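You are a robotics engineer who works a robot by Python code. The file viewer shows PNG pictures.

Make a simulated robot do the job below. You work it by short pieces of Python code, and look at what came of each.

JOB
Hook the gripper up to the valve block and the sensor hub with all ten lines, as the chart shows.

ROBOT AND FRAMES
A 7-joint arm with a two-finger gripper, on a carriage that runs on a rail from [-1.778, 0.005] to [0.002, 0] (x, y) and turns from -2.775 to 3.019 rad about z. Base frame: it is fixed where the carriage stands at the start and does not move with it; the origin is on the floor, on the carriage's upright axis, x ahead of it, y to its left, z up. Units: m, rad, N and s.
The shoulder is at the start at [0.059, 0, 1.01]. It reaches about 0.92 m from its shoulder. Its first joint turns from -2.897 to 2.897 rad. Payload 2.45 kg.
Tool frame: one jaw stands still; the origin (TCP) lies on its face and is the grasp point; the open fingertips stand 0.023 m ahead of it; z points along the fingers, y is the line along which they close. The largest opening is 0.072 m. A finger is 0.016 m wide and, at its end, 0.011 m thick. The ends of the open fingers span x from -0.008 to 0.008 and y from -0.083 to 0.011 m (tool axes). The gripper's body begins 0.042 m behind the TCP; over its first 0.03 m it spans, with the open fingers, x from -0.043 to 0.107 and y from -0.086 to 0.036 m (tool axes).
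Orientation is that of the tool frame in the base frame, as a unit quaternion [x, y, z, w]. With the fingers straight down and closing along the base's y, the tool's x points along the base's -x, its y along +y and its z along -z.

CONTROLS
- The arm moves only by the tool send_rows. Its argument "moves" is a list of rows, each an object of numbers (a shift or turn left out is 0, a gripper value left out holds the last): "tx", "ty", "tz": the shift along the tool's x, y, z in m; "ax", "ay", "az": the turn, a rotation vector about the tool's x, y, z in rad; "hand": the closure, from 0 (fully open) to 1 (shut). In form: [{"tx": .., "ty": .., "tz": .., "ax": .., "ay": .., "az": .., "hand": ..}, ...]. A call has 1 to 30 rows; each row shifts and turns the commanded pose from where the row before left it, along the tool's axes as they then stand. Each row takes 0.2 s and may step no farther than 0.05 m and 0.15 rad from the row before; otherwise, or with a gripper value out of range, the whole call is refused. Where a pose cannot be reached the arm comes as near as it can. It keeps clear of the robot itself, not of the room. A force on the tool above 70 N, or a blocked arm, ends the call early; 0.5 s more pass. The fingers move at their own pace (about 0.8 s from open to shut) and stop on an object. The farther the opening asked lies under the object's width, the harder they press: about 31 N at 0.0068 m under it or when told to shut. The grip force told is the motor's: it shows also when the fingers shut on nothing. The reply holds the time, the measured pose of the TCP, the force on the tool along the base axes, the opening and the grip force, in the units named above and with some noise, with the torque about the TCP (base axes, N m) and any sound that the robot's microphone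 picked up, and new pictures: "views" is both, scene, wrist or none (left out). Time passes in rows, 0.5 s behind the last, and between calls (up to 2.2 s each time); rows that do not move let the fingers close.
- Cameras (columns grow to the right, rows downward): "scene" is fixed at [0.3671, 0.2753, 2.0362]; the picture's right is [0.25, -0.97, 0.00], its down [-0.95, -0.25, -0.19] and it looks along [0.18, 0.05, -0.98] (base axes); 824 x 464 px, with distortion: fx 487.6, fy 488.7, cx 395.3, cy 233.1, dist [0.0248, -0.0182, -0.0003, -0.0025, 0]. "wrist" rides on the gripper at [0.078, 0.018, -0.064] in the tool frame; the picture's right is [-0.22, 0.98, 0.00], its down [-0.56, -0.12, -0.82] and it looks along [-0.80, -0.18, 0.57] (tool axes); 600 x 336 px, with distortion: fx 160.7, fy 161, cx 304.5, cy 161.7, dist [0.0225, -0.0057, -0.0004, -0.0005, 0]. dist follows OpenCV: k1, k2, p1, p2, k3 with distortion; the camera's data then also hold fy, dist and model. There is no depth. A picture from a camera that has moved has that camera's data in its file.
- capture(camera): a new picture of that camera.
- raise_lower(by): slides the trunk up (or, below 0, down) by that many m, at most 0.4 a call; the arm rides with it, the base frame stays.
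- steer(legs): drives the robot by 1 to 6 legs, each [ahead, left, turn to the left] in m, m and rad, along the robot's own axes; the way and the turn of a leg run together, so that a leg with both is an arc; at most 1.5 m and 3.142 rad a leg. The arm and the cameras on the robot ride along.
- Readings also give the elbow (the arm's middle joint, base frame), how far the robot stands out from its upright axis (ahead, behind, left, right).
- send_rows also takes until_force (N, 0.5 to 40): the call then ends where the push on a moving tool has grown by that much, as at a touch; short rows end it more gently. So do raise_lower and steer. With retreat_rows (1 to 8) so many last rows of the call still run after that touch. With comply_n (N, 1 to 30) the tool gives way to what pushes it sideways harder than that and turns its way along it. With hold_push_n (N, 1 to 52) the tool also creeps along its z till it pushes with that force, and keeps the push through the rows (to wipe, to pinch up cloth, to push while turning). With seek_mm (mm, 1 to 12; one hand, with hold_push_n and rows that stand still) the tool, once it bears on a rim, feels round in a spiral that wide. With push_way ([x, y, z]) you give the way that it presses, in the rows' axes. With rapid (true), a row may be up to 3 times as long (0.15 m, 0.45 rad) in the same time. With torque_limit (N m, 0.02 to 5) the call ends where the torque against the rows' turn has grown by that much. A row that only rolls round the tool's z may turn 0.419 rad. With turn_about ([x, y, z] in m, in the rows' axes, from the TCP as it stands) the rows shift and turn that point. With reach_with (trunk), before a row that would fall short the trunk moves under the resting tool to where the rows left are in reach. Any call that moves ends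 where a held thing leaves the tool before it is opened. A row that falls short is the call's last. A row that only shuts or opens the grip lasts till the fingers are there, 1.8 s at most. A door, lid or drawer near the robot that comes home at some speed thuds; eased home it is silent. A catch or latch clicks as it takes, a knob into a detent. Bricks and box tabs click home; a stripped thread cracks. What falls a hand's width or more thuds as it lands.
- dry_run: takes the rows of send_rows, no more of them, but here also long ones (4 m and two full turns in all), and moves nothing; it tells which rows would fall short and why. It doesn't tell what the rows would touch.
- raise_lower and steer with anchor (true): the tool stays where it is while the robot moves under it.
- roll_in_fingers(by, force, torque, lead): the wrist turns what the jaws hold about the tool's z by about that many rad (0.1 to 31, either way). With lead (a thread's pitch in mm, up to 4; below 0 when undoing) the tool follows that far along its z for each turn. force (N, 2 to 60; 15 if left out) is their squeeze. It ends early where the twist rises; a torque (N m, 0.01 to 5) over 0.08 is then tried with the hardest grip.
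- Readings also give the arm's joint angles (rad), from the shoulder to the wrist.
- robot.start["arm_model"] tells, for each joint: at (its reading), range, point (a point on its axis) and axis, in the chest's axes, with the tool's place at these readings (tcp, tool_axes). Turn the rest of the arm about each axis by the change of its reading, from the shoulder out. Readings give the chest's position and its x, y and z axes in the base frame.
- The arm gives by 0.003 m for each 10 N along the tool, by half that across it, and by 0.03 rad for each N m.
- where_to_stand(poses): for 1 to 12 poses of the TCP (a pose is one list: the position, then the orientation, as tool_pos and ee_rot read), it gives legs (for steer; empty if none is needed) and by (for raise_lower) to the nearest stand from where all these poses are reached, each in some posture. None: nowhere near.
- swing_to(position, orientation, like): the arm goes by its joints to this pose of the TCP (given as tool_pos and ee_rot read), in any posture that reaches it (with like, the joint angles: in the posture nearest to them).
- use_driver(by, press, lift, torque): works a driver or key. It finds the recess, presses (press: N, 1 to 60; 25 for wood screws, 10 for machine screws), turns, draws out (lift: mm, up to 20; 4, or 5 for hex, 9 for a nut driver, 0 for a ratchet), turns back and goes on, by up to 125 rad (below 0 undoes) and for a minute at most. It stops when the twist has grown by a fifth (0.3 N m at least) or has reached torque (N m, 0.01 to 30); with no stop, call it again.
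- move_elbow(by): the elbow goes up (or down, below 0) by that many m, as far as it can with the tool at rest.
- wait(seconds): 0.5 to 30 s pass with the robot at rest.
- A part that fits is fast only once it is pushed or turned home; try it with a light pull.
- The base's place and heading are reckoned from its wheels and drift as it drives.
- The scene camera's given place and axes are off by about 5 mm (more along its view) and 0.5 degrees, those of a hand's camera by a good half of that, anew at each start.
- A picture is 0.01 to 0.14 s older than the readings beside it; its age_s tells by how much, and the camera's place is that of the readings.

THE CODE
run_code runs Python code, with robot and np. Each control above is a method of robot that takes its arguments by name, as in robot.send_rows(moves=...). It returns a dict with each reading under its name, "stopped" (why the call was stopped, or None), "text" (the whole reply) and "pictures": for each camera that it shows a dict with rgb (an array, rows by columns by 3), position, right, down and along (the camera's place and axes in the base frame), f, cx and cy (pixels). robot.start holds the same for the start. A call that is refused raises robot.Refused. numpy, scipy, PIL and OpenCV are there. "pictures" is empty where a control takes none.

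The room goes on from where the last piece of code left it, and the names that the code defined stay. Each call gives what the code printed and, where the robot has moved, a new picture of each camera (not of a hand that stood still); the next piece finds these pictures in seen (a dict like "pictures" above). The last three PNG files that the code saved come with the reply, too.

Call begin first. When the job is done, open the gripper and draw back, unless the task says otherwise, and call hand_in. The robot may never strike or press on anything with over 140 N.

Request:
begin()

```text
The code runs in /workdir/runs/start0.
t: 0.0
tool_pos: [0.4249, -0.1908, 1.1589]
ee_rot: [0.0, 1.0, 0.001, 0.0]
wrist_force: [0.4, -0.1, 0.4]
moment: [-0.02, -0.01, -0.07]
opening: 0.072
grip_force: 0.1
joint angles: [0.656, 0.136, 0.199, 1.759, -0.457, 1.484, -0.88]
elbow: [0.1371, -0.0494, 1.4097]
trunk travel left (down, up): [-0.493, 0.097]
robot x, y, heading: [-0.0001, -0.0019, 0.004]
stands out: [0.49, 1.988, 0.228, 0.276]
chest position: [-0.0009, -0.0008, 1.0106]
chest axes: [[1.0, 0.0, 0.0], [0.0, 1.0, 0.0], [0.0, 0.0, 1.0]]
at 0 s; pictures: scene, wrist
```

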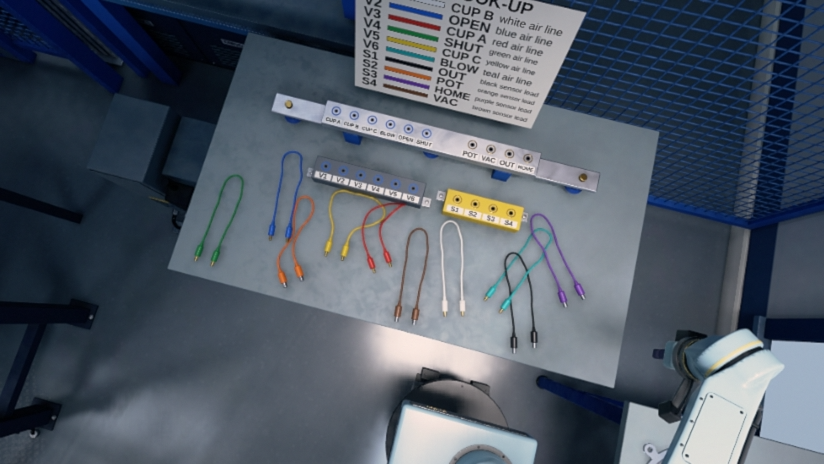

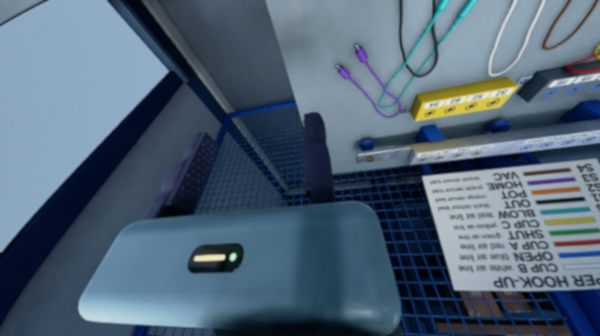

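```python
import numpy as np, cv2
from PIL import Image
s=robot.start
for k,v in s.items():
    if k not in('pictures',): print(k, v)
for c,p in s['pictures'].items():
    print(c,{k:v for k,v in p.items() if k!='rgb'})
im=s['pictures']['scene']['rgb']
Image.fromarray(im[0:400,150:680]).resize((1590,1200),Image.LANCZOS).save('a.png')
Image.fromarray(s['pictures']['wrist']['rgb'][::-1,::-1]).resize((1800,1008),Image.LANCZOS).save('b.png')
```

```text
stopped None
text t: 0.0
tool_pos: [0.4249, -0.1908, 1.1589]
ee_rot: [0.0, 1.0, 0.001, 0.0]
wrist_force: [0.4, -0.1, 0.4]
moment: [-0.02, -0.01, -0.07]
opening: 0.072
grip_force: 0.1
joint angles: [0.656, 0.136, 0.199, 1.759, -0.457, 1.484, -0.88]
elbow: [0.1371, -0.0494, 1.4097]
trunk travel left (down, up): [-0.493, 0.097]
robot x, y, heading: [-0.0001, -0.0019, 0.004]
stands out: [0.49, 1.988, 0.228, 0.276]
chest position: [-0.0009, -0.0008, 1.0106]
chest axes: [[1.0, 0.0, 0.0], [0.0, 1.0, 0.0], [0.0, 0.0, 1.0]]
t 0.0
tool_pos [0.4249, -0.1908, 1.1589]
ee_rot [0.0, 1.0, 0.001, 0.0]
wrist_force [0.4, -0.1, 0.4]
moment [-0.02, -0.01, -0.07]
opening 0.072
grip_force 0.1
joint angles [0.656, 0.136, 0.199, 1.759, -0.457, 1.484, -0.88]
elbow [0.1371, -0.0494, 1.4097]
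trunk travel left (down, up) [-0.493, 0.097]
robot x, y, heading [-0.0001, -0.0019, 0.004]
stands out [0.49, 1.988, 0.228, 0.276]
chest position [-0.0009, -0.0008, 1.0106]
chest axes [[1.0, 0.0, 0.0], [0.0, 1.0, 0.0], [0.0, 0.0, 1.0]]
arm_model {'at': [0.65572, 0.13526, 0.19932, 1.75912, -0.45797, 1.48353, -0.87895], 'range': [[-2.86234, 2.86234], [-1.46608, 2.05949], [-2.56563, 2.56563], [0.03491, 2.56563], [-2.86234, 2.86234], [-2.86234, 2.86234], [-3.00197, 3.00197]], 'point': [[0.06, 0.0, -0.1684], [0.06, 0.0, 0.0], [0.073, -0.01, 0.1206], [0.1375, -0.05, 0.3971], [0.2365, -0.099, 0.4007], [0.4249, -0.1899, 0.3312], [0.4249, -0.1899, 0.2612]], 'axis': [[0.0, 0.0, -1.0], [0.6098, 0.7926, 0.0], [0.1069, -0.0823, 0.9909], [0.4422, 0.8965, 0.0267], [0.8547, -0.4122, -0.3154], [0.6669, 0.5523, -0.5002], [0.0001, -0.0001, -1.0]], 'slides': [False, False, False, False, False, False, False], 'tcp': [0.4249, -0.1899, 0.1496], 'tool_axes': [[-1.0, 0.0002, -0.0001], [0.0002, 1.0, -0.0001], [0.0001, -0.0001, -1.0]]}
scene {'position': array([0.3671, 0.2753, 2.0362]), 'right': array([ 0.2503, -0.9682,  0.    ]), 'down': array([-0.9511, -0.2459, -0.1868]), 'along': array([ 0.1809,  0.0468, -0.9824]), 'f': 487.6, 'cx': 395.3, 'cy': 233.1, 'fy': 488.7, 'dist': array([ 0.0248, -0.0182, -0.0003, -0.0025,  0.    ]), 'model': 'radial', 'age_s': 0.031}
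wrist {'position': array([ 0.3459, -0.1718,  1.2235]), 'right': array([0.2176, 0.9761, 0.0011]), 'down': array([ 0.5602, -0.1258,  0.8187]), 'along': array([ 0.7992, -0.1775, -0.5742]), 'f': 160.7, 'cx': 304.5, 'cy': 161.7, 'fy': 161.0, 'dist': array([ 0.0225, -0.0057, -0.0004, -0.0005,  0.    ]), 'model': 'radial', 'age_s': 0.032}
at 0 s; pictures: a.png, b.png
```

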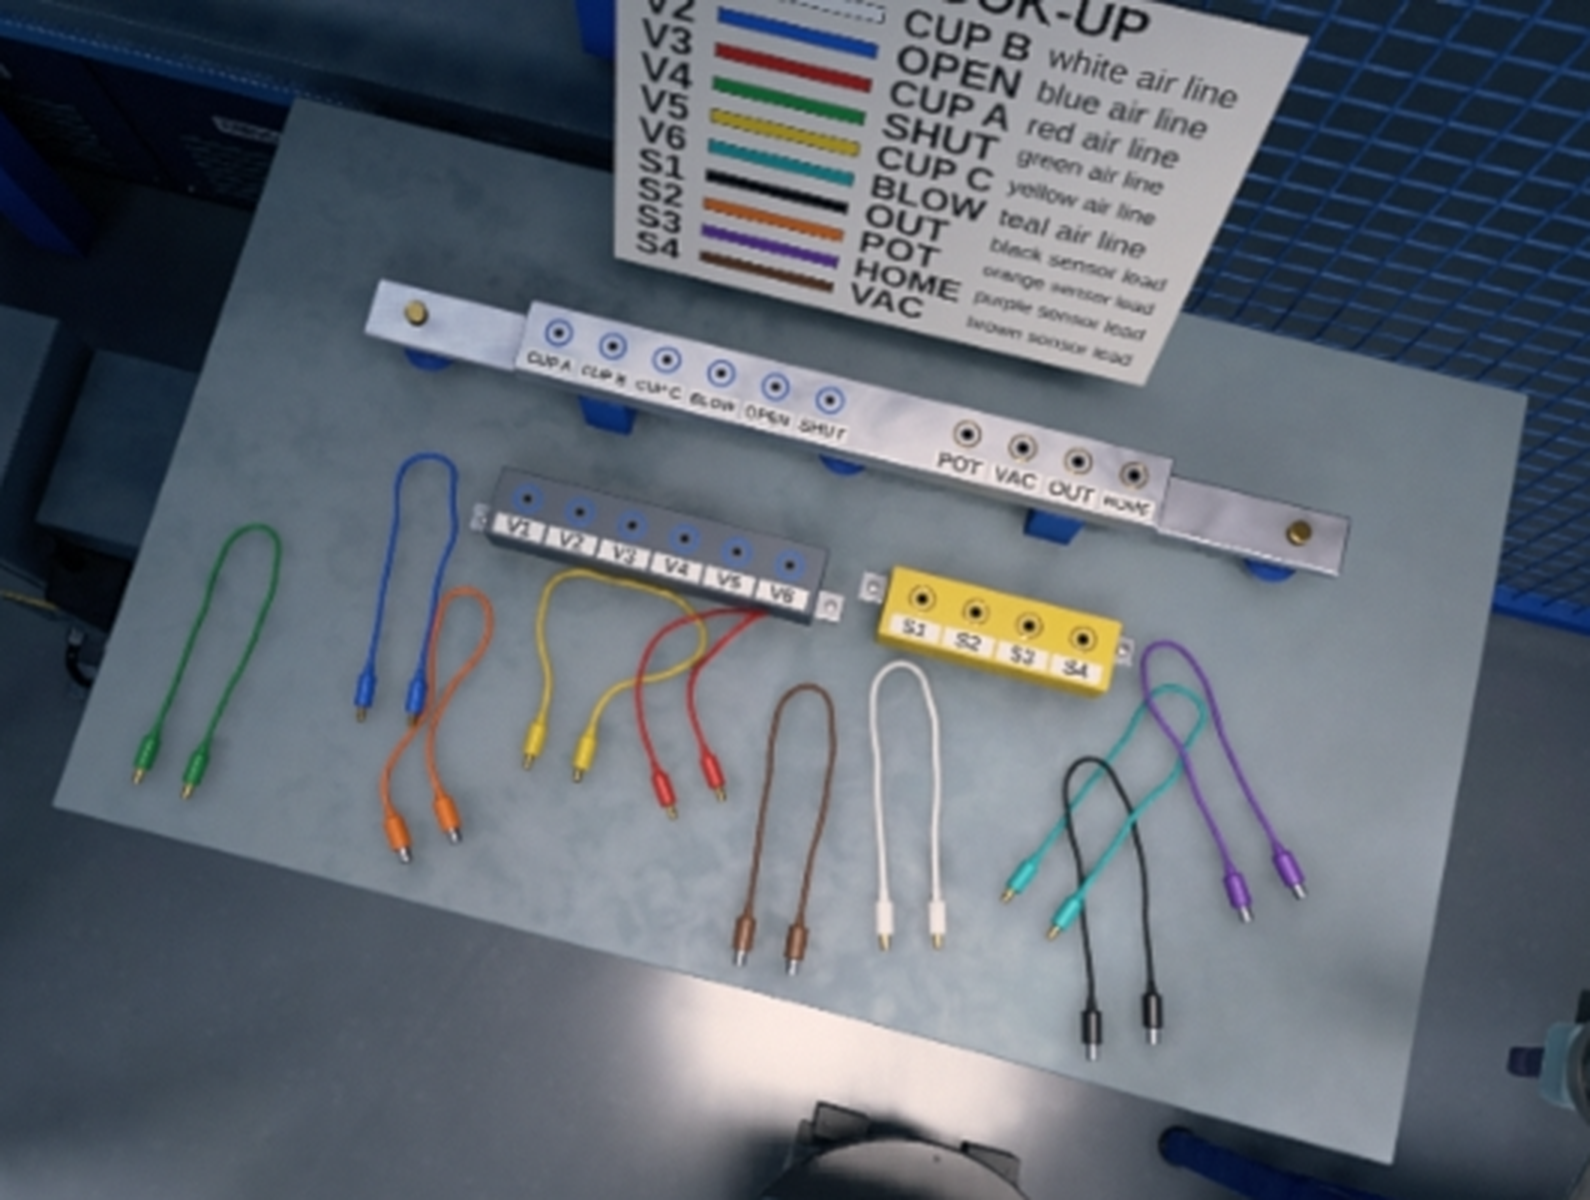

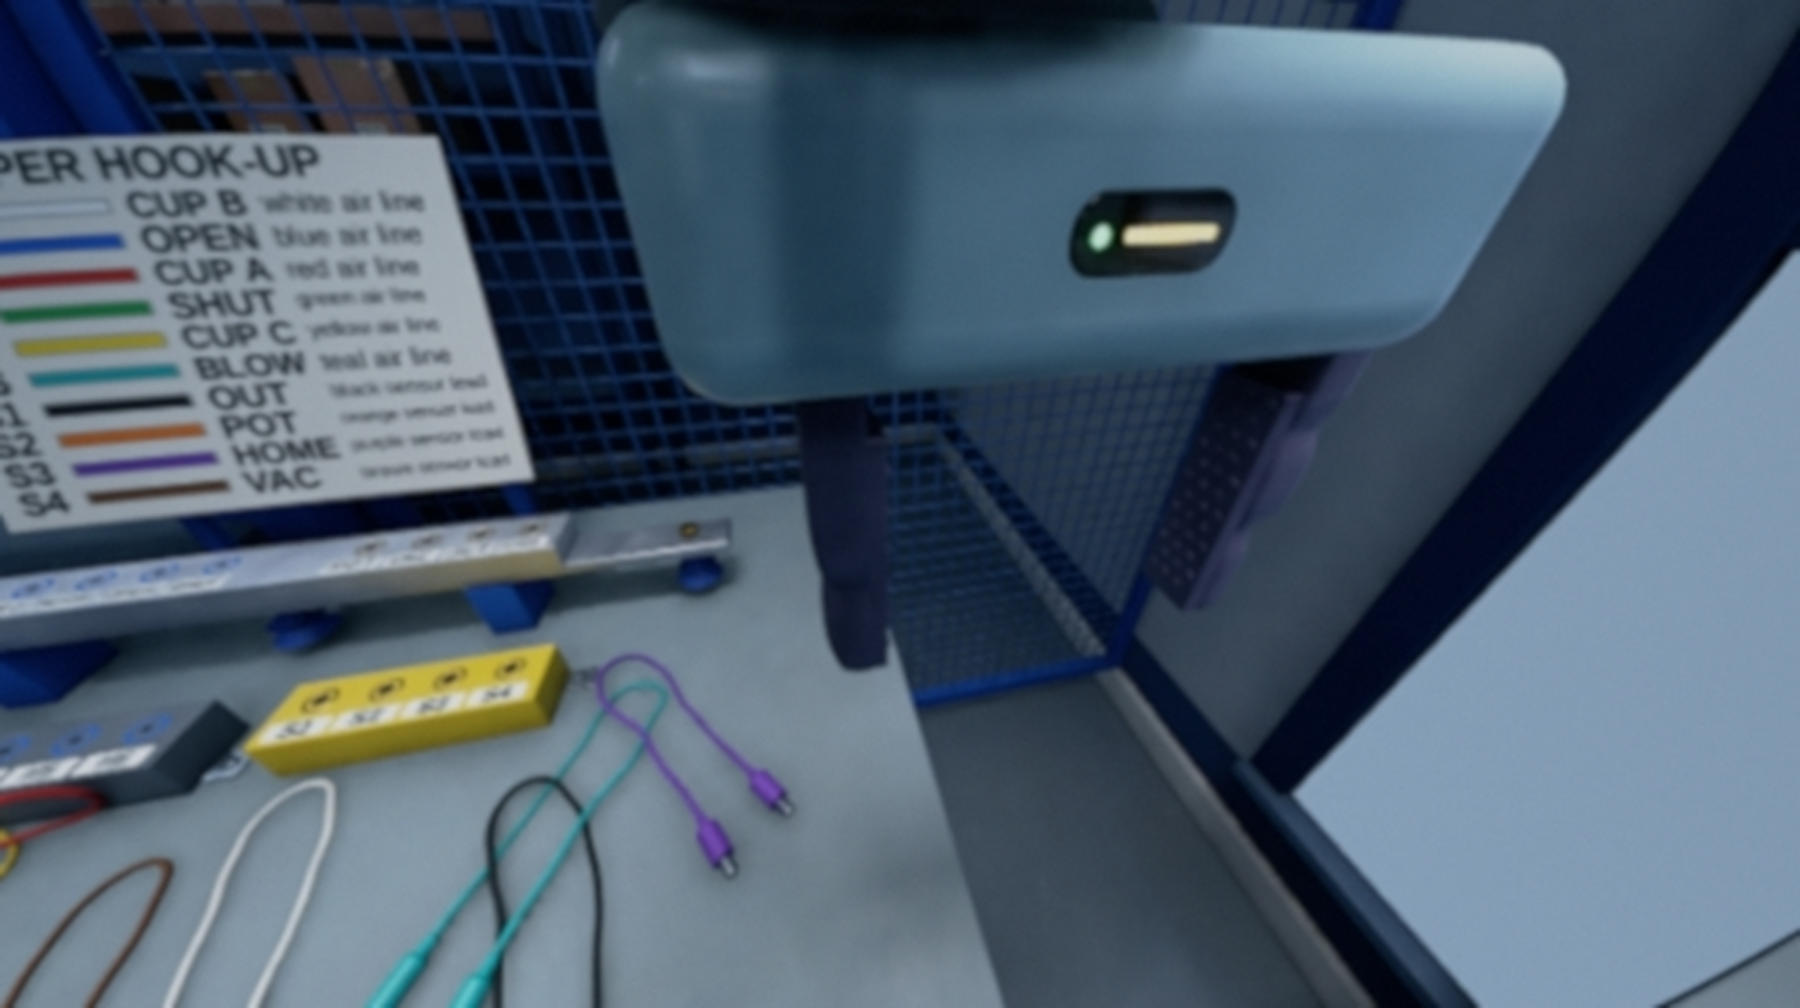

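```python
lib = r'''
import numpy as np, cv2, time, pickle
from PIL import Image, ImageDraw
from scipy.spatial.transform import Rotation as Rot
from scipy.optimize import least_squares
np.set_printoptions(precision=4,suppress=True,linewidth=160)
def Kof(p): return np.array([[p['f'],0,p['cx']],[0,p.get('fy',p['f']),p['cy']],[0,0,1.]])
def Rof(p):
    M=np.array([p['right'],p['down'],p['along']]).T
    u,_,vt=np.linalg.svd(M); return u@vt
def ray(p,uv):
    uv=np.array(uv,float).reshape(-1,1,2)
    n=cv2.undistortPointsIter(uv,Kof(p),np.array(p['dist'],float),None,None,(3,50,1e-9)).reshape(-1,2) if hasattr(cv2,'undistortPointsIter') else cv2.undistortPoints(uv,Kof(p),np.array(p['dist'],float)).reshape(-1,2)
    d=np.c_[n,np.ones(len(n))]@Rof(p).T
    d/=np.linalg.norm(d,axis=1)[:,None]
    return d[0] if len(d)==1 else d
def proj(p,X):
    X=np.array(X,float); one=X.ndim==1
    c=(X.reshape(-1,3)-p['position'])@Rof(p)
    x=c[:,0]/c[:,2]; y=c[:,1]/c[:,2]; r2=x*x+y*y
    k1,k2,p1,p2,k3=p['dist']
    k=1+k1*r2+k2*r2*r2+k3*r2**3
    xd=x*k+2*p1*x*y+p2*(r2+2*x*x); yd=y*k+p1*(r2+2*y*y)+2*p2*x*y
    o=np.c_[p['f']*xd+p['cx'],p.get('fy',p['f'])*yd+p['cy']]
    o[(c[:,2]<=0)|(r2>5.5)]=-9999
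    return o[0] if one else o
def onz(p,uv,z):
    d=ray(p,uv); o=np.array(p['position'])
    if d.ndim==1: return o+d*(z-o[2])/d[2]
    return o+d*((z-o[2])/d[:,2])[:,None]
def tri(obs):
    A=np.zeros((3,3));b=np.zeros(3)
    for p,uv in obs:
        d=ray(p,uv);M=np.eye(3)-np.outer(d,d);A+=M;b+=M@p['position']
    X=np.linalg.solve(A,b)
    return X,[np.round(proj(p,X)-uv,1) for p,uv in obs]
def unit(v): v=np.array(v,float); return v/np.linalg.norm(v)
'''
open('lib0.py','w').write(lib); exec(lib)
S0=s['pictures']['scene']; W0=s['pictures']['wrist']
def a2s(x,y): return (150+(x+.5)/3-.5,(y+.5)/3-.5)
def b2w(x,y): return (599-((x+.5)/3-.5),335-((y+.5)/3-.5))
for n,a,b in [('purpleR',(1299,893),(787,810)),('purpleL',(1246,915),(730,872)),('S4',(1082,638),(510,667)),('S1',(922,598),(320,700)),('V6',(790,565),(146,727)),('HOME',(1133,474),(530,528)),('POT',(967,434),(372,549)),('SHUT',(830,400),(220,565)),('bolt',(1299,532),(690,529)),('chartBR',(1145,385),(535,480)),('chartTR',(1308,38),(438,136))]:
    print(n,*tri([(S0,a2s(*a)),(W0,b2w(*b))]))
```

```text
purpleR [ 0.5403 -0.1432  0.8383] [array([-3.3,  2.5]), array([-2.1,  4.6])]
purpleL [ 0.5092 -0.1037  0.8435] [array([-3.3,  3.4]), array([-2.5,  6.7])]
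S4 [0.6902 0.079  0.8824] [array([-3.4,  2.8]), array([-3.2,  3.6])]
S1 [0.6878 0.2114 0.8848] [array([-3.3,  3.5]), array([-4.7,  4.6])]
V6 [0.6868 0.3209 0.8873] [array([-3. ,  3.7]), array([-5.7,  5. ])]
HOME [0.8115 0.08   0.9446] [array([-4. ,  2.4]), array([-2.9,  2.6])]
POT [0.8105 0.2119 0.9429] [array([-3.7,  3. ]), array([-3.7,  3.1])]
SHUT [0.8081 0.3223 0.9468] [array([-3.6,  3.5]), array([-4.8,  3.5])]
bolt [ 0.8114 -0.0633  0.9176] [array([-3.2,  1.3]), array([-1.8,  1.7])]
chartBR [0.877  0.0895 0.9635] [array([-4.2,  2.3]), array([-2.7,  2.3])]
chartTR [0.9757 0.0904 1.256 ] [array([-3.8,  1.4]), array([-2.1,  1.3])]
at 0 s; pictures: none, as the robot has not moved
```

```python
lib = r'''
AM=robot.start['arm_model']
AT=np.array(AM['at']);PT=np.array(AM['point']);AX=np.array([unit(a) for a in AM['axis']]);RNG=np.array(AM['range'])
TCP0=np.array(AM['tcp']);RT0=np.array(AM['tool_axes']).T
def fk_chest(q):
    R=np.eye(3);t=np.zeros(3);pts=[]
    for i in range(7):
        pts.append(R@PT[i]+t)
        Ri=Rot.from_rotvec(AX[i]*(q[i]-AT[i])).as_matrix()
        t=t+R@(PT[i]-Ri@PT[i]);R=R@Ri
    return R@TCP0+t,R@RT0,np.array(pts)
def Rz(a): return Rot.from_rotvec([0,0,a]).as_matrix()
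def fk(q,head,hz):
    p,R,pts=fk_chest(q);H=Rz(head);o=np.array([0,0,hz])
    return H@p+o,H@R,pts@H.T+o
def ik(pos,R,head,hz,q0,w=0.003):
    def f(q):
        p,Rr,_=fk(q,head,hz)
        return np.r_[(p-pos)*10,Rot.from_matrix(Rr@R.T).as_rotvec(),w*(q-q0)]
    r=least_squares(f,np.clip(q0,RNG[:,0]+.03,RNG[:,1]-.03),bounds=(RNG[:,0]+.02,RNG[:,1]-.02))
    e=f(r.x);return r.x,np.linalg.norm(e[:3])/10,np.linalg.norm(e[3:6])
class St: pass
st=St(); st.last=robot.start; st.log=[]
def upd(r,quiet=True):
    if 'tool_pos' in r: st.last=r
    if r.get('stopped'): print('STOPPED:',r['stopped'])
    for l in r['text'].split('\n'):
        if any(w in l.lower() for w in ('sound','click','thud','heard','short','crack')): print('  >>',l)
    return r
def pose(r=None):
    r=r or st.last
    return np.array(r['tool_pos'],float),Rot.from_quat(r['ee_rot']).as_matrix()
def stat(r=None):
    r=r or st.last;p,R=pose(r)
    print('t',r['t'],'p',p,'z',R[:,2].round(3),'x',R[:,0].round(3),'F',r['wrist_force'],'M',r['moment'],'op',r['opening'],r['grip_force'],'q',r['joint angles'])
def mkrows(p0,R0,wps,step=0.04,ang=0.12,hand=None):
    rows=[]
    for p1,R1 in wps:
        p1=np.array(p1,float)
        rv=Rot.from_matrix(R0.T@R1).as_rotvec()
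        n=max(1,int(np.ceil(max(np.linalg.norm(p1-p0)/step,np.linalg.norm(rv)/ang)-1e-9)))
        for i in range(n):
            Ri=R0@Rot.from_rotvec(rv*i/n).as_matrix()
            d=Ri.T@(p1-p0)/n
            row=dict(tx=float(d[0]),ty=float(d[1]),tz=float(d[2]),ax=float(rv[0]/n),ay=float(rv[1]/n),az=float(rv[2]/n))
            if hand is not None: row['hand']=float(hand)
            rows.append(row)
        p0,R0=p1,R1
    return rows
def send(rows,**kw):
    for i in range(0,len(rows),30):
        r=upd(robot.send_rows(moves=rows[i:i+30],**kw))
        if r.get('stopped'): break
    return r
def goto(p1,R1=None,step=0.04,ang=0.12,hand=None,**kw):
    p0,R0=pose()
    if R1 is None:R1=R0
    return send(mkrows(p0,R0,[(p1,R1)],step,ang,hand),**kw)
def dry(wps):
    p0,R0=pose()
    return robot.dry_run(moves=mkrows(p0,R0,wps,10,10))['text']
def Rtool(yaw,pitch,roll=0):
    # z points along heading yaw, pitched down by pitch (deg); camera on top / far side
    y=np.radians(yaw);f=np.radians(pitch)
    z=np.array([np.cos(y)*np.cos(f),np.sin(y)*np.cos(f),-np.sin(f)])
    x=np.array([np.cos(y)*np.sin(f),np.sin(y)*np.sin(f),np.cos(f)])
    return np.array([x,np.cross(z,x),z]).T@Rz(np.radians(roll))
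def quat(R): return [float(v) for v in Rot.from_matrix(R).as_quat()]
def save(im,name,sc=1,box=None):
    if isinstance(im,dict): im=im['rgb']
    I=Image.fromarray(np.ascontiguousarray(im))
    if box is not None: I=I.crop([int(b) for b in box])
    I.resize((int(I.width*sc),int(I.height*sc)),Image.BICUBIC).save(name)
def cap(c):
    r=robot.capture(camera=c); p=r['pictures'][c]
    if 'tool_pos' in r: st.last=r
    p['tp'],p['tR']=pose(); p['base']=st.last['robot x, y, heading']; p['q']=st.last['joint angles']
    return p
'''
open('lib1.py','w').write(lib); exec(lib)
for i in range(4):
    r=robot.capture(camera='wrist'); print(r['text'].replace('\n',' | ')); print(r['pictures']['wrist']['position'],r['pictures']['wrist']['along'])
for i in range(3):
    r=robot.wait(seconds=0.5); print(r['text'].replace('\n',' | '))
print(fk(np.array(s['joint angles']),0,1.0106)[:2])
for q4 in [0.035,0.1,0.2,0.3,0.4,0.5,0.6,0.8]:
    q=AT.copy();q[3]=q4;_,_,pts=fk_chest(q);print(q4,np.linalg.norm(pts[5]-pts[1]))
for q6 in [0,0.5,1,2,2.8]:
    q=AT.copy();q[5]=q6;p,R,pts=fk_chest(q);print(q6,np.degrees(np.arccos(unit(pts[5]-pts[4])@R[:,2])))
```

```text
taken
[ 0.3459 -0.1718  1.2235] [ 0.7992 -0.1775 -0.5742]
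taken
[ 0.3459 -0.1718  1.2235] [ 0.7992 -0.1775 -0.5742]
taken
[ 0.3459 -0.1718  1.2235] [ 0.7992 -0.1775 -0.5742]
taken
[ 0.3459 -0.1718  1.2235] [ 0.7992 -0.1775 -0.5742]
t: 0.5 | tool_pos: [0.4249, -0.1908, 1.1589] | ee_rot: [0.0, 1.0, 0.001, 0.0] | wrist_force: [-0.1, 0.6, 0.1] | mean force: [-0.05, -0.26, 0.07] | moment: [-0.03, 0.01, 0.0] | opening: 0.072 | grip_force: 0.1 | joint angles: [0.656, 0.134, 0.199, 1.759, -0.457, 1.484, -0.88] | elbow: [0.1371, -0.0494, 1.4097] | trunk travel left (down, up): [-0.493, 0.097] | robot x, y, heading: [-0.0001, -0.0019, 0.004] | stands out: [0.49, 1.988, 0.228, 0.276] | chest position: [-0.0009, -0.0008, 1.0106] | chest axes: [[1.0, 0.0, 0.0], [0.0, 1.0, 0.0], [0.0, 0.0, 1.0]]
t: 1.0 | tool_pos: [0.4249, -0.1908, 1.1589] | ee_rot: [0.0, 1.0, 0.001, 0.0] | wrist_force: [0.6, -0.5, -0.4] | mean force: [0.11, -0.11, -0.26] | moment: [0.01, 0.02, -0.01] | opening: 0.072 | grip_force: 0.0 | joint angles: [0.656, 0.136, 0.199, 1.759, -0.457, 1.484, -0.88] | elbow: [0.1371, -0.0494, 1.4097] | trunk travel left (down, up): [-0.493, 0.097] | robot x, y, heading: [-0.0001, -0.0019, 0.004] | stands out: [0.49, 1.988, 0.228, 0.276] | chest position: [-0.0009, -0.0008, 1.0106] | chest axes: [[1.0, 0.0, 0.0], [0.0, 1.0, 0.0], [0.0, 0.0, 1.0]]
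t: 1.5 | tool_pos: [0.4249, -0.1908, 1.1589] | ee_rot: [0.0, 1.0, 0.001, 0.0] | wrist_force: [0.7, -0.4, -0.1] | mean force: [0.21, 0.09, 0.1] | moment: [0.01, 0.02, -0.01] | opening: 0.072 | grip_force: 0.1 | joint angles: [0.656, 0.136, 0.199, 1.759, -0.457, 1.484, -0.88] | elbow: [0.1371, -0.0494, 1.4097] | trunk travel left (down, up): [-0.493, 0.097] | robot x, y, heading: [-0.0001, -0.0019, 0.004] | stands out: [0.49, 1.988, 0.228, 0.276] | chest position: [-0.0009, -0.0008, 1.0106] | chest axes: [[1.0, 0.0, 0.0], [0.0, 1.0, 0.0], [0.0, 0.0, 1.0]]
(array([ 0.4249, -0.19  ,  1.1599]), array([[-1.    ,  0.0003, -0.0003],
       [ 0.0003,  1.    ,  0.0014],
       [ 0.0003,  0.0014, -1.    ]]))
0.035 0.7312086605490317
0.1 0.7329050699087806
0.2 0.7340217190260929
0.3 0.7333262211113285
0.4 0.7308203788023961
0.5 0.7265106889462867
0.6 0.7204083327796426
0.8 0.7028936633565572
0 0.014730753839511938
0.5 24.743936043048848
1 49.061461969820634
2 93.55495570880211
2.8 117.16178463483159
at 2 s; pictures: scene, wrist
```

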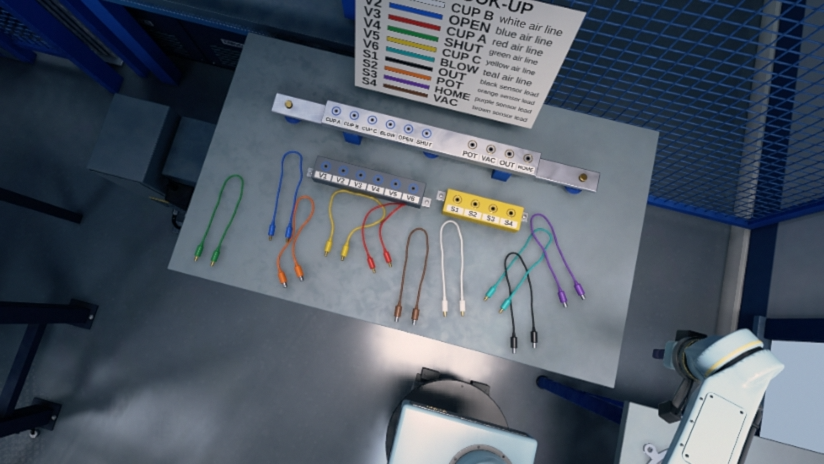

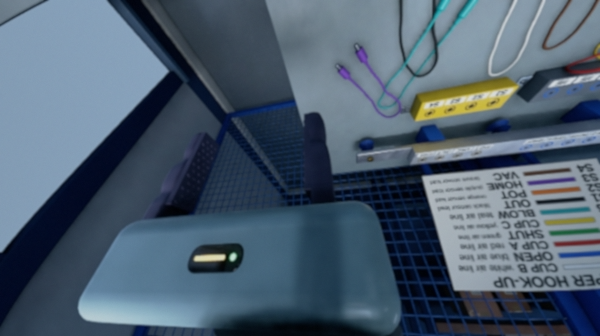

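```python
def capavg(c,n=4):
    ps=[cap(c) for i in range(n)]
    p=dict(ps[0]);p['rgb']=np.mean([q['rgb'].astype(np.float32) for q in ps],0).round().astype(np.uint8);return p
S_start=capavg('scene',8)
pickle.dump(S_start,open('S_start.pkl','wb'))
save(S_start,'a.png',4,(170,80,440,300))
save(S_start,'b.png',4,(380,120,650,370))
r=upd(robot.steer(legs=[[0,0,0.58]]));print(r['text'])
```

```text
t: 3.6
tool_pos: [0.4599, 0.0714, 1.1596]
ee_rot: [-0.284, 0.959, 0.0, 0.0]
wrist_force: [0.1, 0.6, -0.3]
moment: [-0.01, 0.04, -0.01]
opening: 0.072
grip_force: 0.2
joint angles: [0.656, 0.136, 0.199, 1.759, -0.459, 1.484, -0.878]
elbow: [0.1428, 0.0329, 1.4058]
trunk travel left (down, up): [-0.493, 0.097]
robot x, y, heading: [0.001, 0.0001, 0.572]
stands out: [0.49, 1.732, 1.186, 0.276]
chest position: [-0.0009, -0.0008, 1.0106]
chest axes: [[0.8397, 0.5431, 0.0], [-0.5431, 0.8397, 0.0], [0.0, 0.0, 1.0]]
at 4 s; pictures: scene, wrist, a.png, b.png
```

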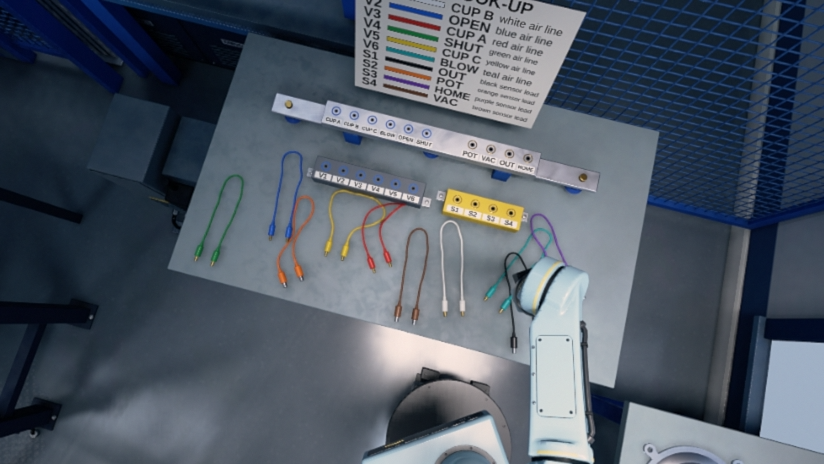

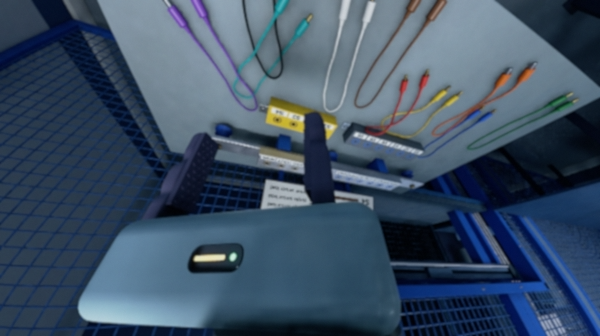

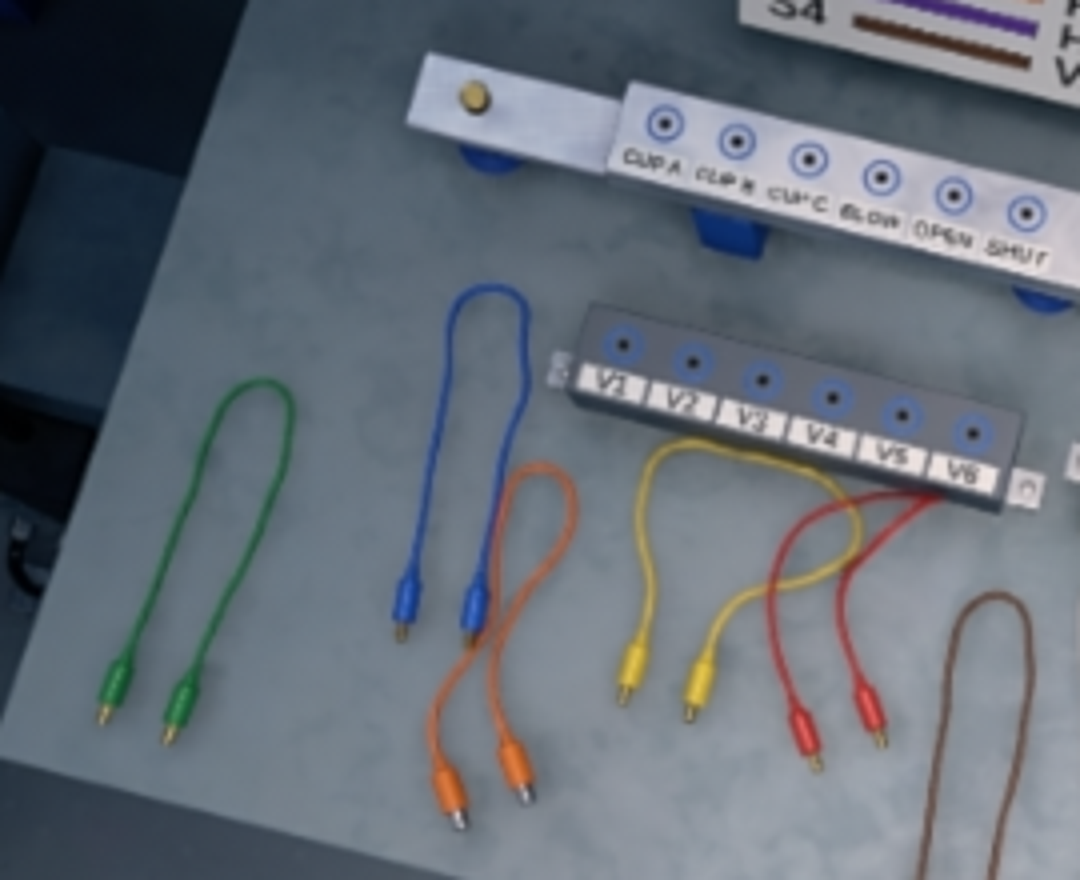

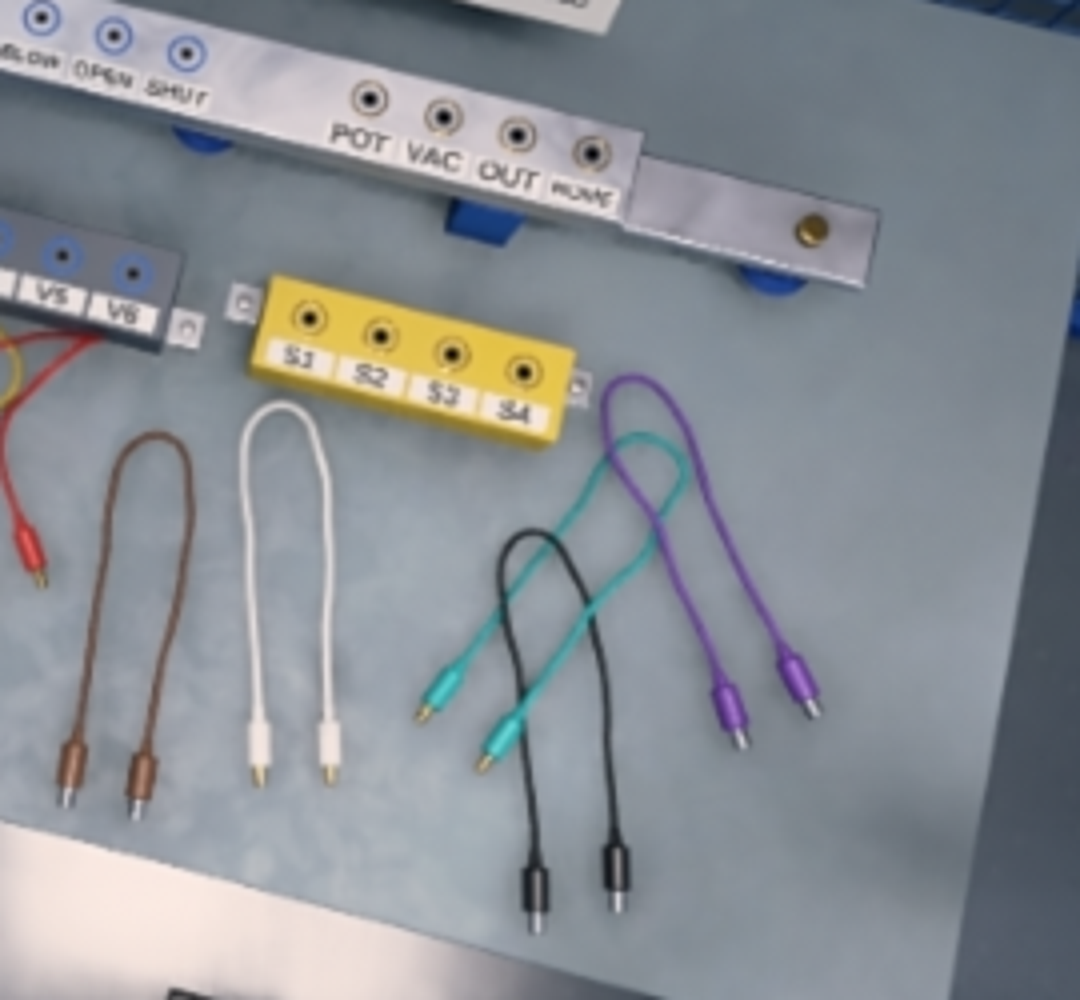

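```python
HEAD=0.574
survey=[]
for p,R in [((0.56,0.12,1.04),Rtool(0,90,180)),((0.60,0.27,1.02),Rtool(10,90,180)),((0.56,0.42,1.02),Rtool(20,85,180))]:
    print(dry([(p,R)]).split('\n')[0])
    goto(p,R); upd(robot.wait(seconds=0.5)); stat()
    survey.append(capavg('wrist',3))
for i,p in enumerate(survey): save(p['rgb'][::-1,::-1],f'w{i}.png',2)
```

```text
every row is in reach
t 5.5 p [0.5583 0.1193 1.0409] z [-0.002 -0.    -1.   ] x [-1.    -0.002  0.002] F [0.1, 0.0, -0.3] M [0.0, -0.01, 0.02] op 0.072 0.1 q [0.483, 0.469, 0.112, 1.639, -0.394, 1.218, -0.117]
every row is in reach
t 7.2 p [0.597  0.274  1.0219] z [ 0.004 -0.002 -1.   ] x [-0.986 -0.167 -0.004] F [1.1, -0.5, -0.7] M [0.0, -0.03, 0.01] op 0.072 0.0 q [0.243, 0.688, 0.147, 1.307, -0.489, 1.361, -0.065]
every row is in reach
t 8.9 p [0.5638 0.419  1.0158] z [ 0.082  0.031 -0.996] x [-0.936 -0.34  -0.087] F [0.2, -0.1, 0.2] M [-0.05, -0.01, -0.01] op 0.072 0.1 q [0.009, 0.778, 0.168, 1.154, -0.538, 1.342, 0.016]
at 9 s; pictures: scene, wrist, w0.png, w1.png, w2.png
```

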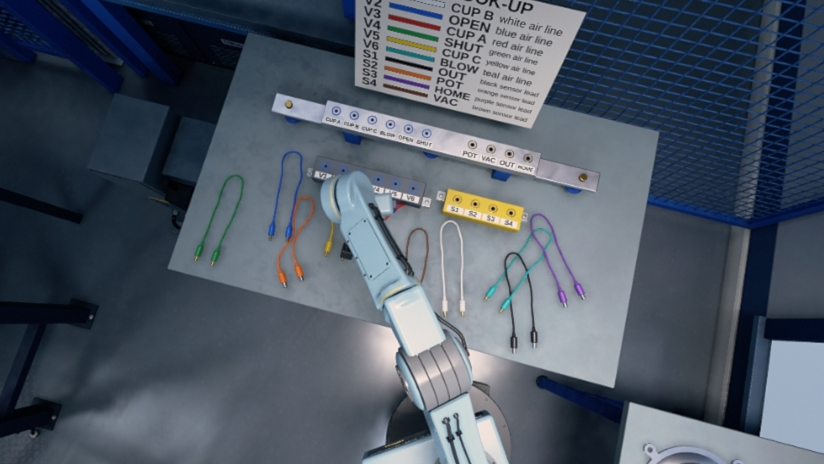

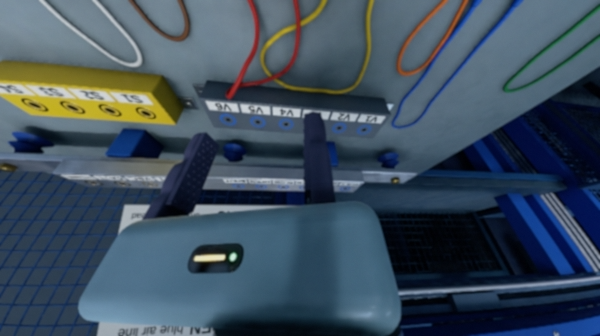

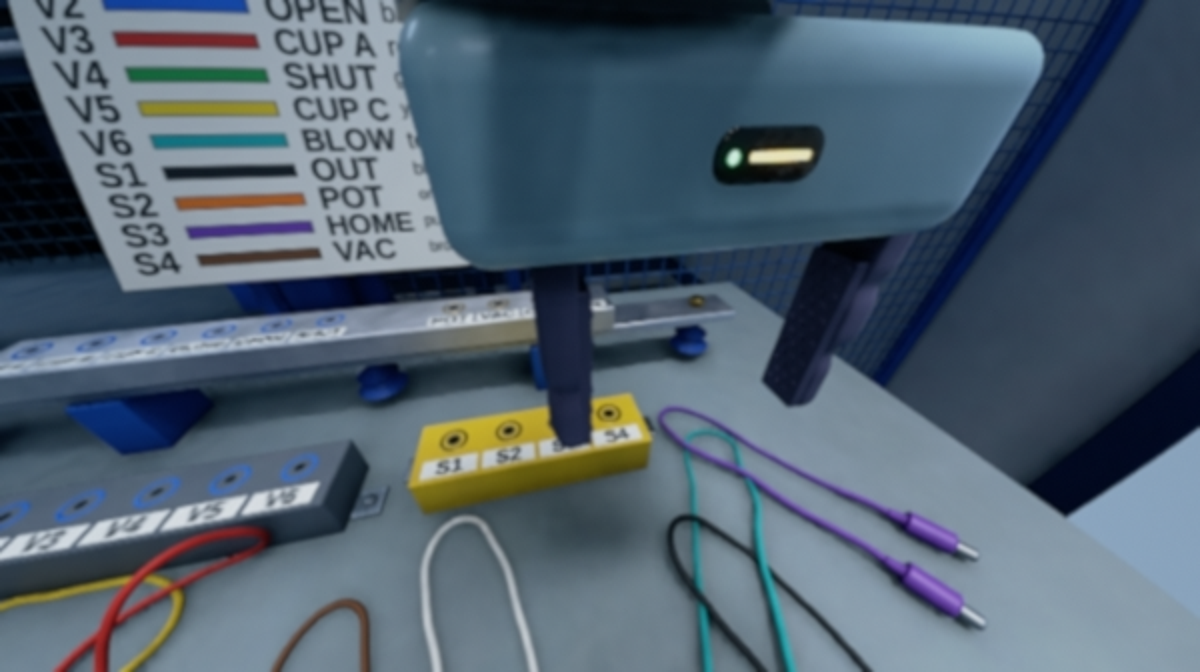

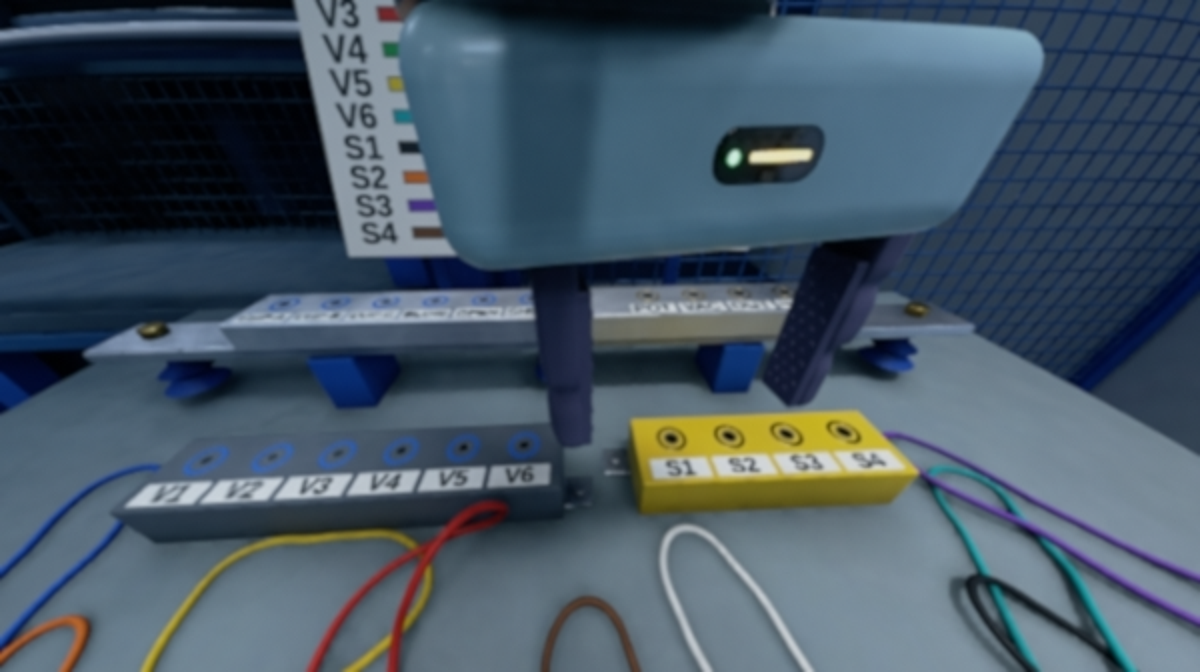

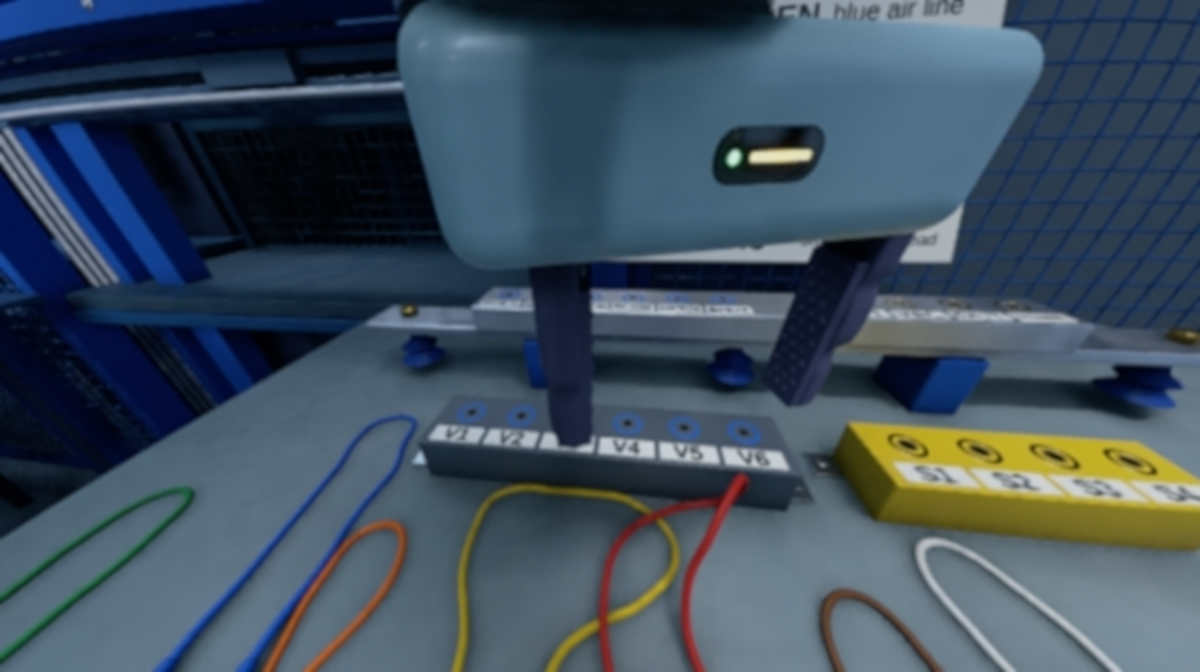

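```python
rng=np.random.default_rng(0)
def iks(pos,R,hz,n=14,head=None):
    out=[]
    for i in range(n):
        q0=np.array([0,0.8,0,1.0,rng.uniform(-2.8,2.8),rng.uniform(-2,2),rng.uniform(-3,3)])
        q0[0]=HEAD-np.arctan2(pos[1],pos[0])
        q,ep,er=ik(np.array(pos),R,HEAD,hz,q0)
        if ep<1e-3 and er<0.01 and not any(np.abs(q-o).max()<0.7 for o in out): out.append(q)
    return out
for pos,yaw,pitch in [((0.55,0.3,0.87),28,110),((0.55,0.3,0.87),28,90),((0.6,0.3,1.0),28,60),((0.69,0.4,0.92),30,20),((0.81,0.32,0.98),21,20),((0.81,0.08,0.98),5,20)]:
    print(pos,yaw,pitch)
    for q in iks(pos,Rtool(yaw,pitch),1.01): print('   ',q.round(2))
```

```text
(0.55, 0.3, 0.87) 28 110
    [ 0.35  1.01  0.51  1.3  -0.86  1.55  2.98]
    [-0.35  1.13 -0.89  1.3   0.19  1.71  2.13]
    [ 0.58  1.23  1.09  1.3   2.84 -1.85  1.18]
    [ 0.05  0.95 -0.07  1.3  -2.66 -1.47  0.39]
(0.55, 0.3, 0.87) 28 90
    [-0.56  1.2  -1.22  1.59 -1.53 -1.47 -0.39]
    [ 0.42  0.87  0.54  1.59  2.84 -0.97  0.69]
    [ 0.13  0.81  0.08  1.59 -0.31  0.87  2.98]
    [ 0.49  0.91  0.67  1.59 -0.96  1.03 -2.9 ]
    [-0.51  1.1  -1.07  1.59  0.69  1.31  2.02]
(0.6, 0.3, 1.0) 28 60
    [-0.11  0.58 -0.34  1.71  0.42  0.47  2.53]
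    [ 0.6   0.66  0.71  1.71  2.39 -0.59  0.84]
    [-0.65  1.16 -1.53  1.71  1.21  1.41  1.68]
    [ 0.07  0.56 -0.09  1.71 -2.84 -0.42 -0.1 ]
    [ 0.77  0.79  1.03  1.71 -1.41  0.81 -2.48]
    [-0.61  0.96 -1.29  1.71 -1.4  -1.11 -0.74]
(0.69, 0.4, 0.92) 30 20
    [ 0.06  0.93  0.02  1.6   0.18 -0.7  -2.98]
    [-0.12  0.94 -0.27  1.59  2.84  0.71  0.12]
    [ 0.49  1.07  0.73  1.6   0.48 -0.78  2.52]
(0.81, 0.32, 0.98) 21 20
    [ 0.12  0.99 -0.17  1.23  2.84  0.35  0.25]
    [-0.13  1.09 -0.71  1.23  2.43  0.49  1.  ]
    [ 0.2   0.98 -0.03  1.23  0.03 -0.33 -2.98]
    [ 0.52  1.06  0.62  1.23  0.65 -0.45  2.25]
    [-0.32  1.41 -1.4   1.23 -0.42 -0.82 -1.09]
    [ 0.29  0.98  0.14  1.23  0.23 -0.34  2.98]
    [ 0.57  1.1   0.75  1.23 -2.67  0.5  -1.3 ]
(0.81, 0.08, 0.98) 5 20
    [ 0.28  0.9  -0.4   1.49 -0.18 -0.56 -2.43]
    [-0.08  1.24 -1.2   1.49 -0.33 -0.87 -1.44]
    [ 0.88  0.96  0.63  1.49  0.5  -0.57  2.49]
    [ 0.43  0.87 -0.14  1.49  2.84  0.52  0.11]
    [ 1.    1.05  0.86  1.49 -2.84  0.65 -1.26]
    [ 0.08  1.02 -0.78  1.49  2.48  0.68  0.84]
at 9 s; pictures: none, as the robot has not moved
```

```python
goto((0.47,0.27,1.15),Rtool(20,90,180)); stat()
P=np.array([0.50,0.28,1.12]);R=Rtool(20,80)
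q,ep,er=ik(P,R,HEAD,1.01,np.array([0.05,0.5,-0.07,1.6,-2.66,-1.2,0.39]));print(q,ep,er)
r=upd(robot.swing_to(position=P.tolist(),orientation=quat(R),like=q.tolist()));stat()
for pos,yaw,pitch in [((0.60,0.15,1.04),10,40),((0.68,0.08,0.91),5,20),((0.68,0.32,0.91),15,20),((0.68,0.53,0.91),30,20),((0.795,0.08,0.97),5,20),((0.795,0.32,0.97),15,20),((0.795,0.49,0.97),30,20),((0.795,0.53,0.97),33,10),((0.45,0.2,0.87),0,110),((0.45,0.5,0.87),0,110),((0.45,-0.1,0.87),30,110)]:
    print(pos,yaw,pitch,dry([(pos,Rtool(yaw,pitch))]))
```

```text
t 10.6 p [0.4738 0.267  1.1505] z [ 0.001  0.004 -1.   ] x [-0.939 -0.344 -0.003] F [0.5, 0.4, -0.4] M [-0.01, 0.05, 0.0] op 0.072 0.1 q [0.225, 0.316, 0.206, 1.539, -0.51, 1.534, -0.236]
[-0.0204  0.328  -0.1078  1.6197 -2.8003 -1.2013  0.4712] 6.324168599278617e-08 2.8769836242126303e-06
t 16.2 p [0.4996 0.2788 1.12  ] z [ 0.163  0.063 -0.985] x [0.925 0.337 0.175] F [0.0, 0.2, -0.7] M [-0.02, -0.04, -0.01] op 0.072 0.0 q [-0.07, 0.332, -0.178, 1.618, -2.766, -1.204, 0.443]
(0.6, 0.15, 1.04) 10 40 every row is in reach
(0.68, 0.08, 0.91) 5 20 every row is in reach
(0.68, 0.32, 0.91) 15 20 every row is in reach
(0.68, 0.53, 0.91) 30 20 every row is in reach
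(0.795, 0.08, 0.97) 5 20 every row is in reach
(0.795, 0.32, 0.97) 15 20 every row is in reach
(0.795, 0.49, 0.97) 30 20 every row is in reach
(0.795, 0.53, 0.97) 33 10 every row is in reach
(0.45, 0.2, 0.87) 0 110 every row is in reach
(0.45, 0.5, 0.87) 0 110 every row is in reach
(0.45, -0.1, 0.87) 30 110 every row is in reach
at 16 s; pictures: scene, wrist
```

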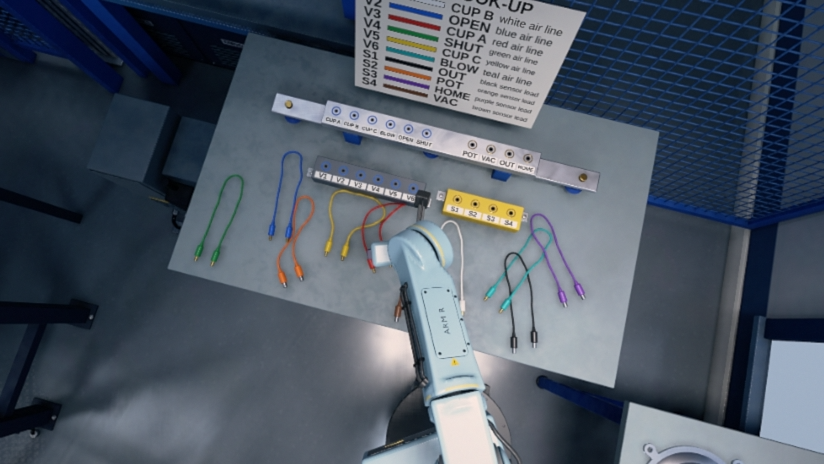

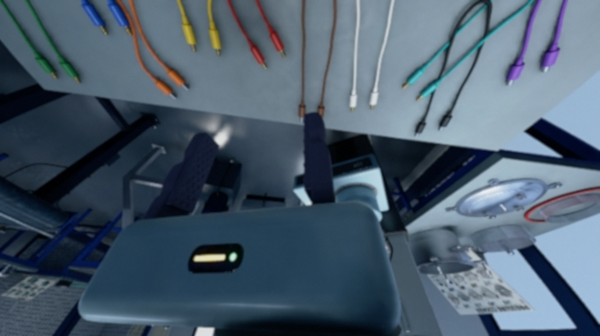

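```python
def perr(P,R):
    p,Rm=pose();return (np.array(P)-p)*1000,np.degrees(Rot.from_matrix(R@Rm.T).as_rotvec())
def fine(P,R,tol=0.0005,atol=0.35,n=3,v=False):
    for i in range(n):
        e,a=perr(P,R)
        if v: print('   err',e.round(1),a.round(2))
        if np.linalg.norm(e)<tol*1000 and np.linalg.norm(a)<atol: return True
        goto(P,R)
    e,a=perr(P,R)
    if v: print('   err',e.round(1),a.round(2))
    return False
for p,R in [((0.62,0.25,1.08),Rtool(15,45)),((0.72,0.13,1.02),Rtool(5,22)),((0.73,0.27,1.02),Rtool(15,20)),((0.73,0.45,1.02),Rtool(28,20))]:
    print(dry([(p,R)]).split('\n')[0])
    goto(p,R); fine(p,R,v=True); upd(robot.wait(seconds=0.5)); stat()
    survey.append(capavg('wrist',3))
for i,p in enumerate(survey[-3:]): save(p['rgb'],f'w{i}.png',2)
```

```text
every row is in reach
   err [ 1.   0.2 -1.3] [ 0.2  -0.17  0.15]
   err [-0.6 -0.1  0.6] [ 0.16  0.34 -0.21]
   err [0.7 0.5 0.3] [-0.3  -0.24  0.19]
   err [-0.6 -1.2 -0.4] [ 0.1  -0.18  0.11]
t 20.0 p [0.6204 0.2514 1.0803] z [ 0.681  0.18  -0.71 ] x [0.686 0.183 0.705] F [1.0, -0.2, 0.3] M [0.03, -0.03, 0.02] op 0.072 0.0 q [-0.157, 0.449, -0.459, 1.777, -2.569, -0.23, -0.276]
every row is in reach
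   err [ 0.  -1.2  0. ] [-0.15  0.36 -0.34]
   err [-0.8  0.1  0.3] [ 0.   -0.11 -0.12]
   err [ 0.8  1.2 -0.5] [ 0.03 -0.01  0.46]
   err [-1.1 -1.3  0.4] [ 0.   -0.11 -0.12]
t 23.7 p [0.7209 0.1314 1.0196] z [ 0.923  0.083 -0.376] x [0.375 0.033 0.926] F [0.0, -0.6, -0.4] M [0.0, -0.02, 0.01] op 0.072 0.0 q [0.824, 0.724, 0.6, 1.803, -2.847, 0.695, -0.895]
every row is in reach
   err [-1.  -0.4  2.3] [ 0.03  0.21 -0.11]
   err [ 0.6  1.  -1.5] [ 0.07  0.21 -0.36]
   err [-0.5 -0.6 -0.3] [ 0.18 -0.26  0.37]
   err [ 0.6 -0.6  1.3] [-0.49 -0.02  0.07]
t 27.5 p [0.7295 0.2705 1.0187] z [ 0.908  0.244 -0.341] x [0.33  0.086 0.94 ] F [0.3, -0.4, 0.2] M [0.0, -0.02, -0.02] op 0.072 0.0 q [0.604, 0.812, 0.611, 1.651, -2.801, 0.689, -0.979]
every row is in reach
   err [-0.6  2.4 -1.6] [-0.11 -0.26  0.18]
   err [ 1.6 -1.1  0.2] [ 0.16  0.3  -0.38]
   err [ 1.8 -0.1 -0.6] [-0.16 -0.17  0.05]
   err [-2.  -1.3  0.1] [-0.07 -0.15  0.11]
t 31.2 p [0.7318 0.4514 1.0199] z [ 0.83   0.44  -0.344] x [0.305 0.159 0.939] F [0.1, -0.7, -0.2] M [0.02, 0.02, 0.0] op 0.072 0.0 q [0.288, 0.958, 0.543, 1.276, -2.553, 0.471, -1.159]
at 31 s; pictures: scene, wrist, w0.png, w1.png, w2.png
```

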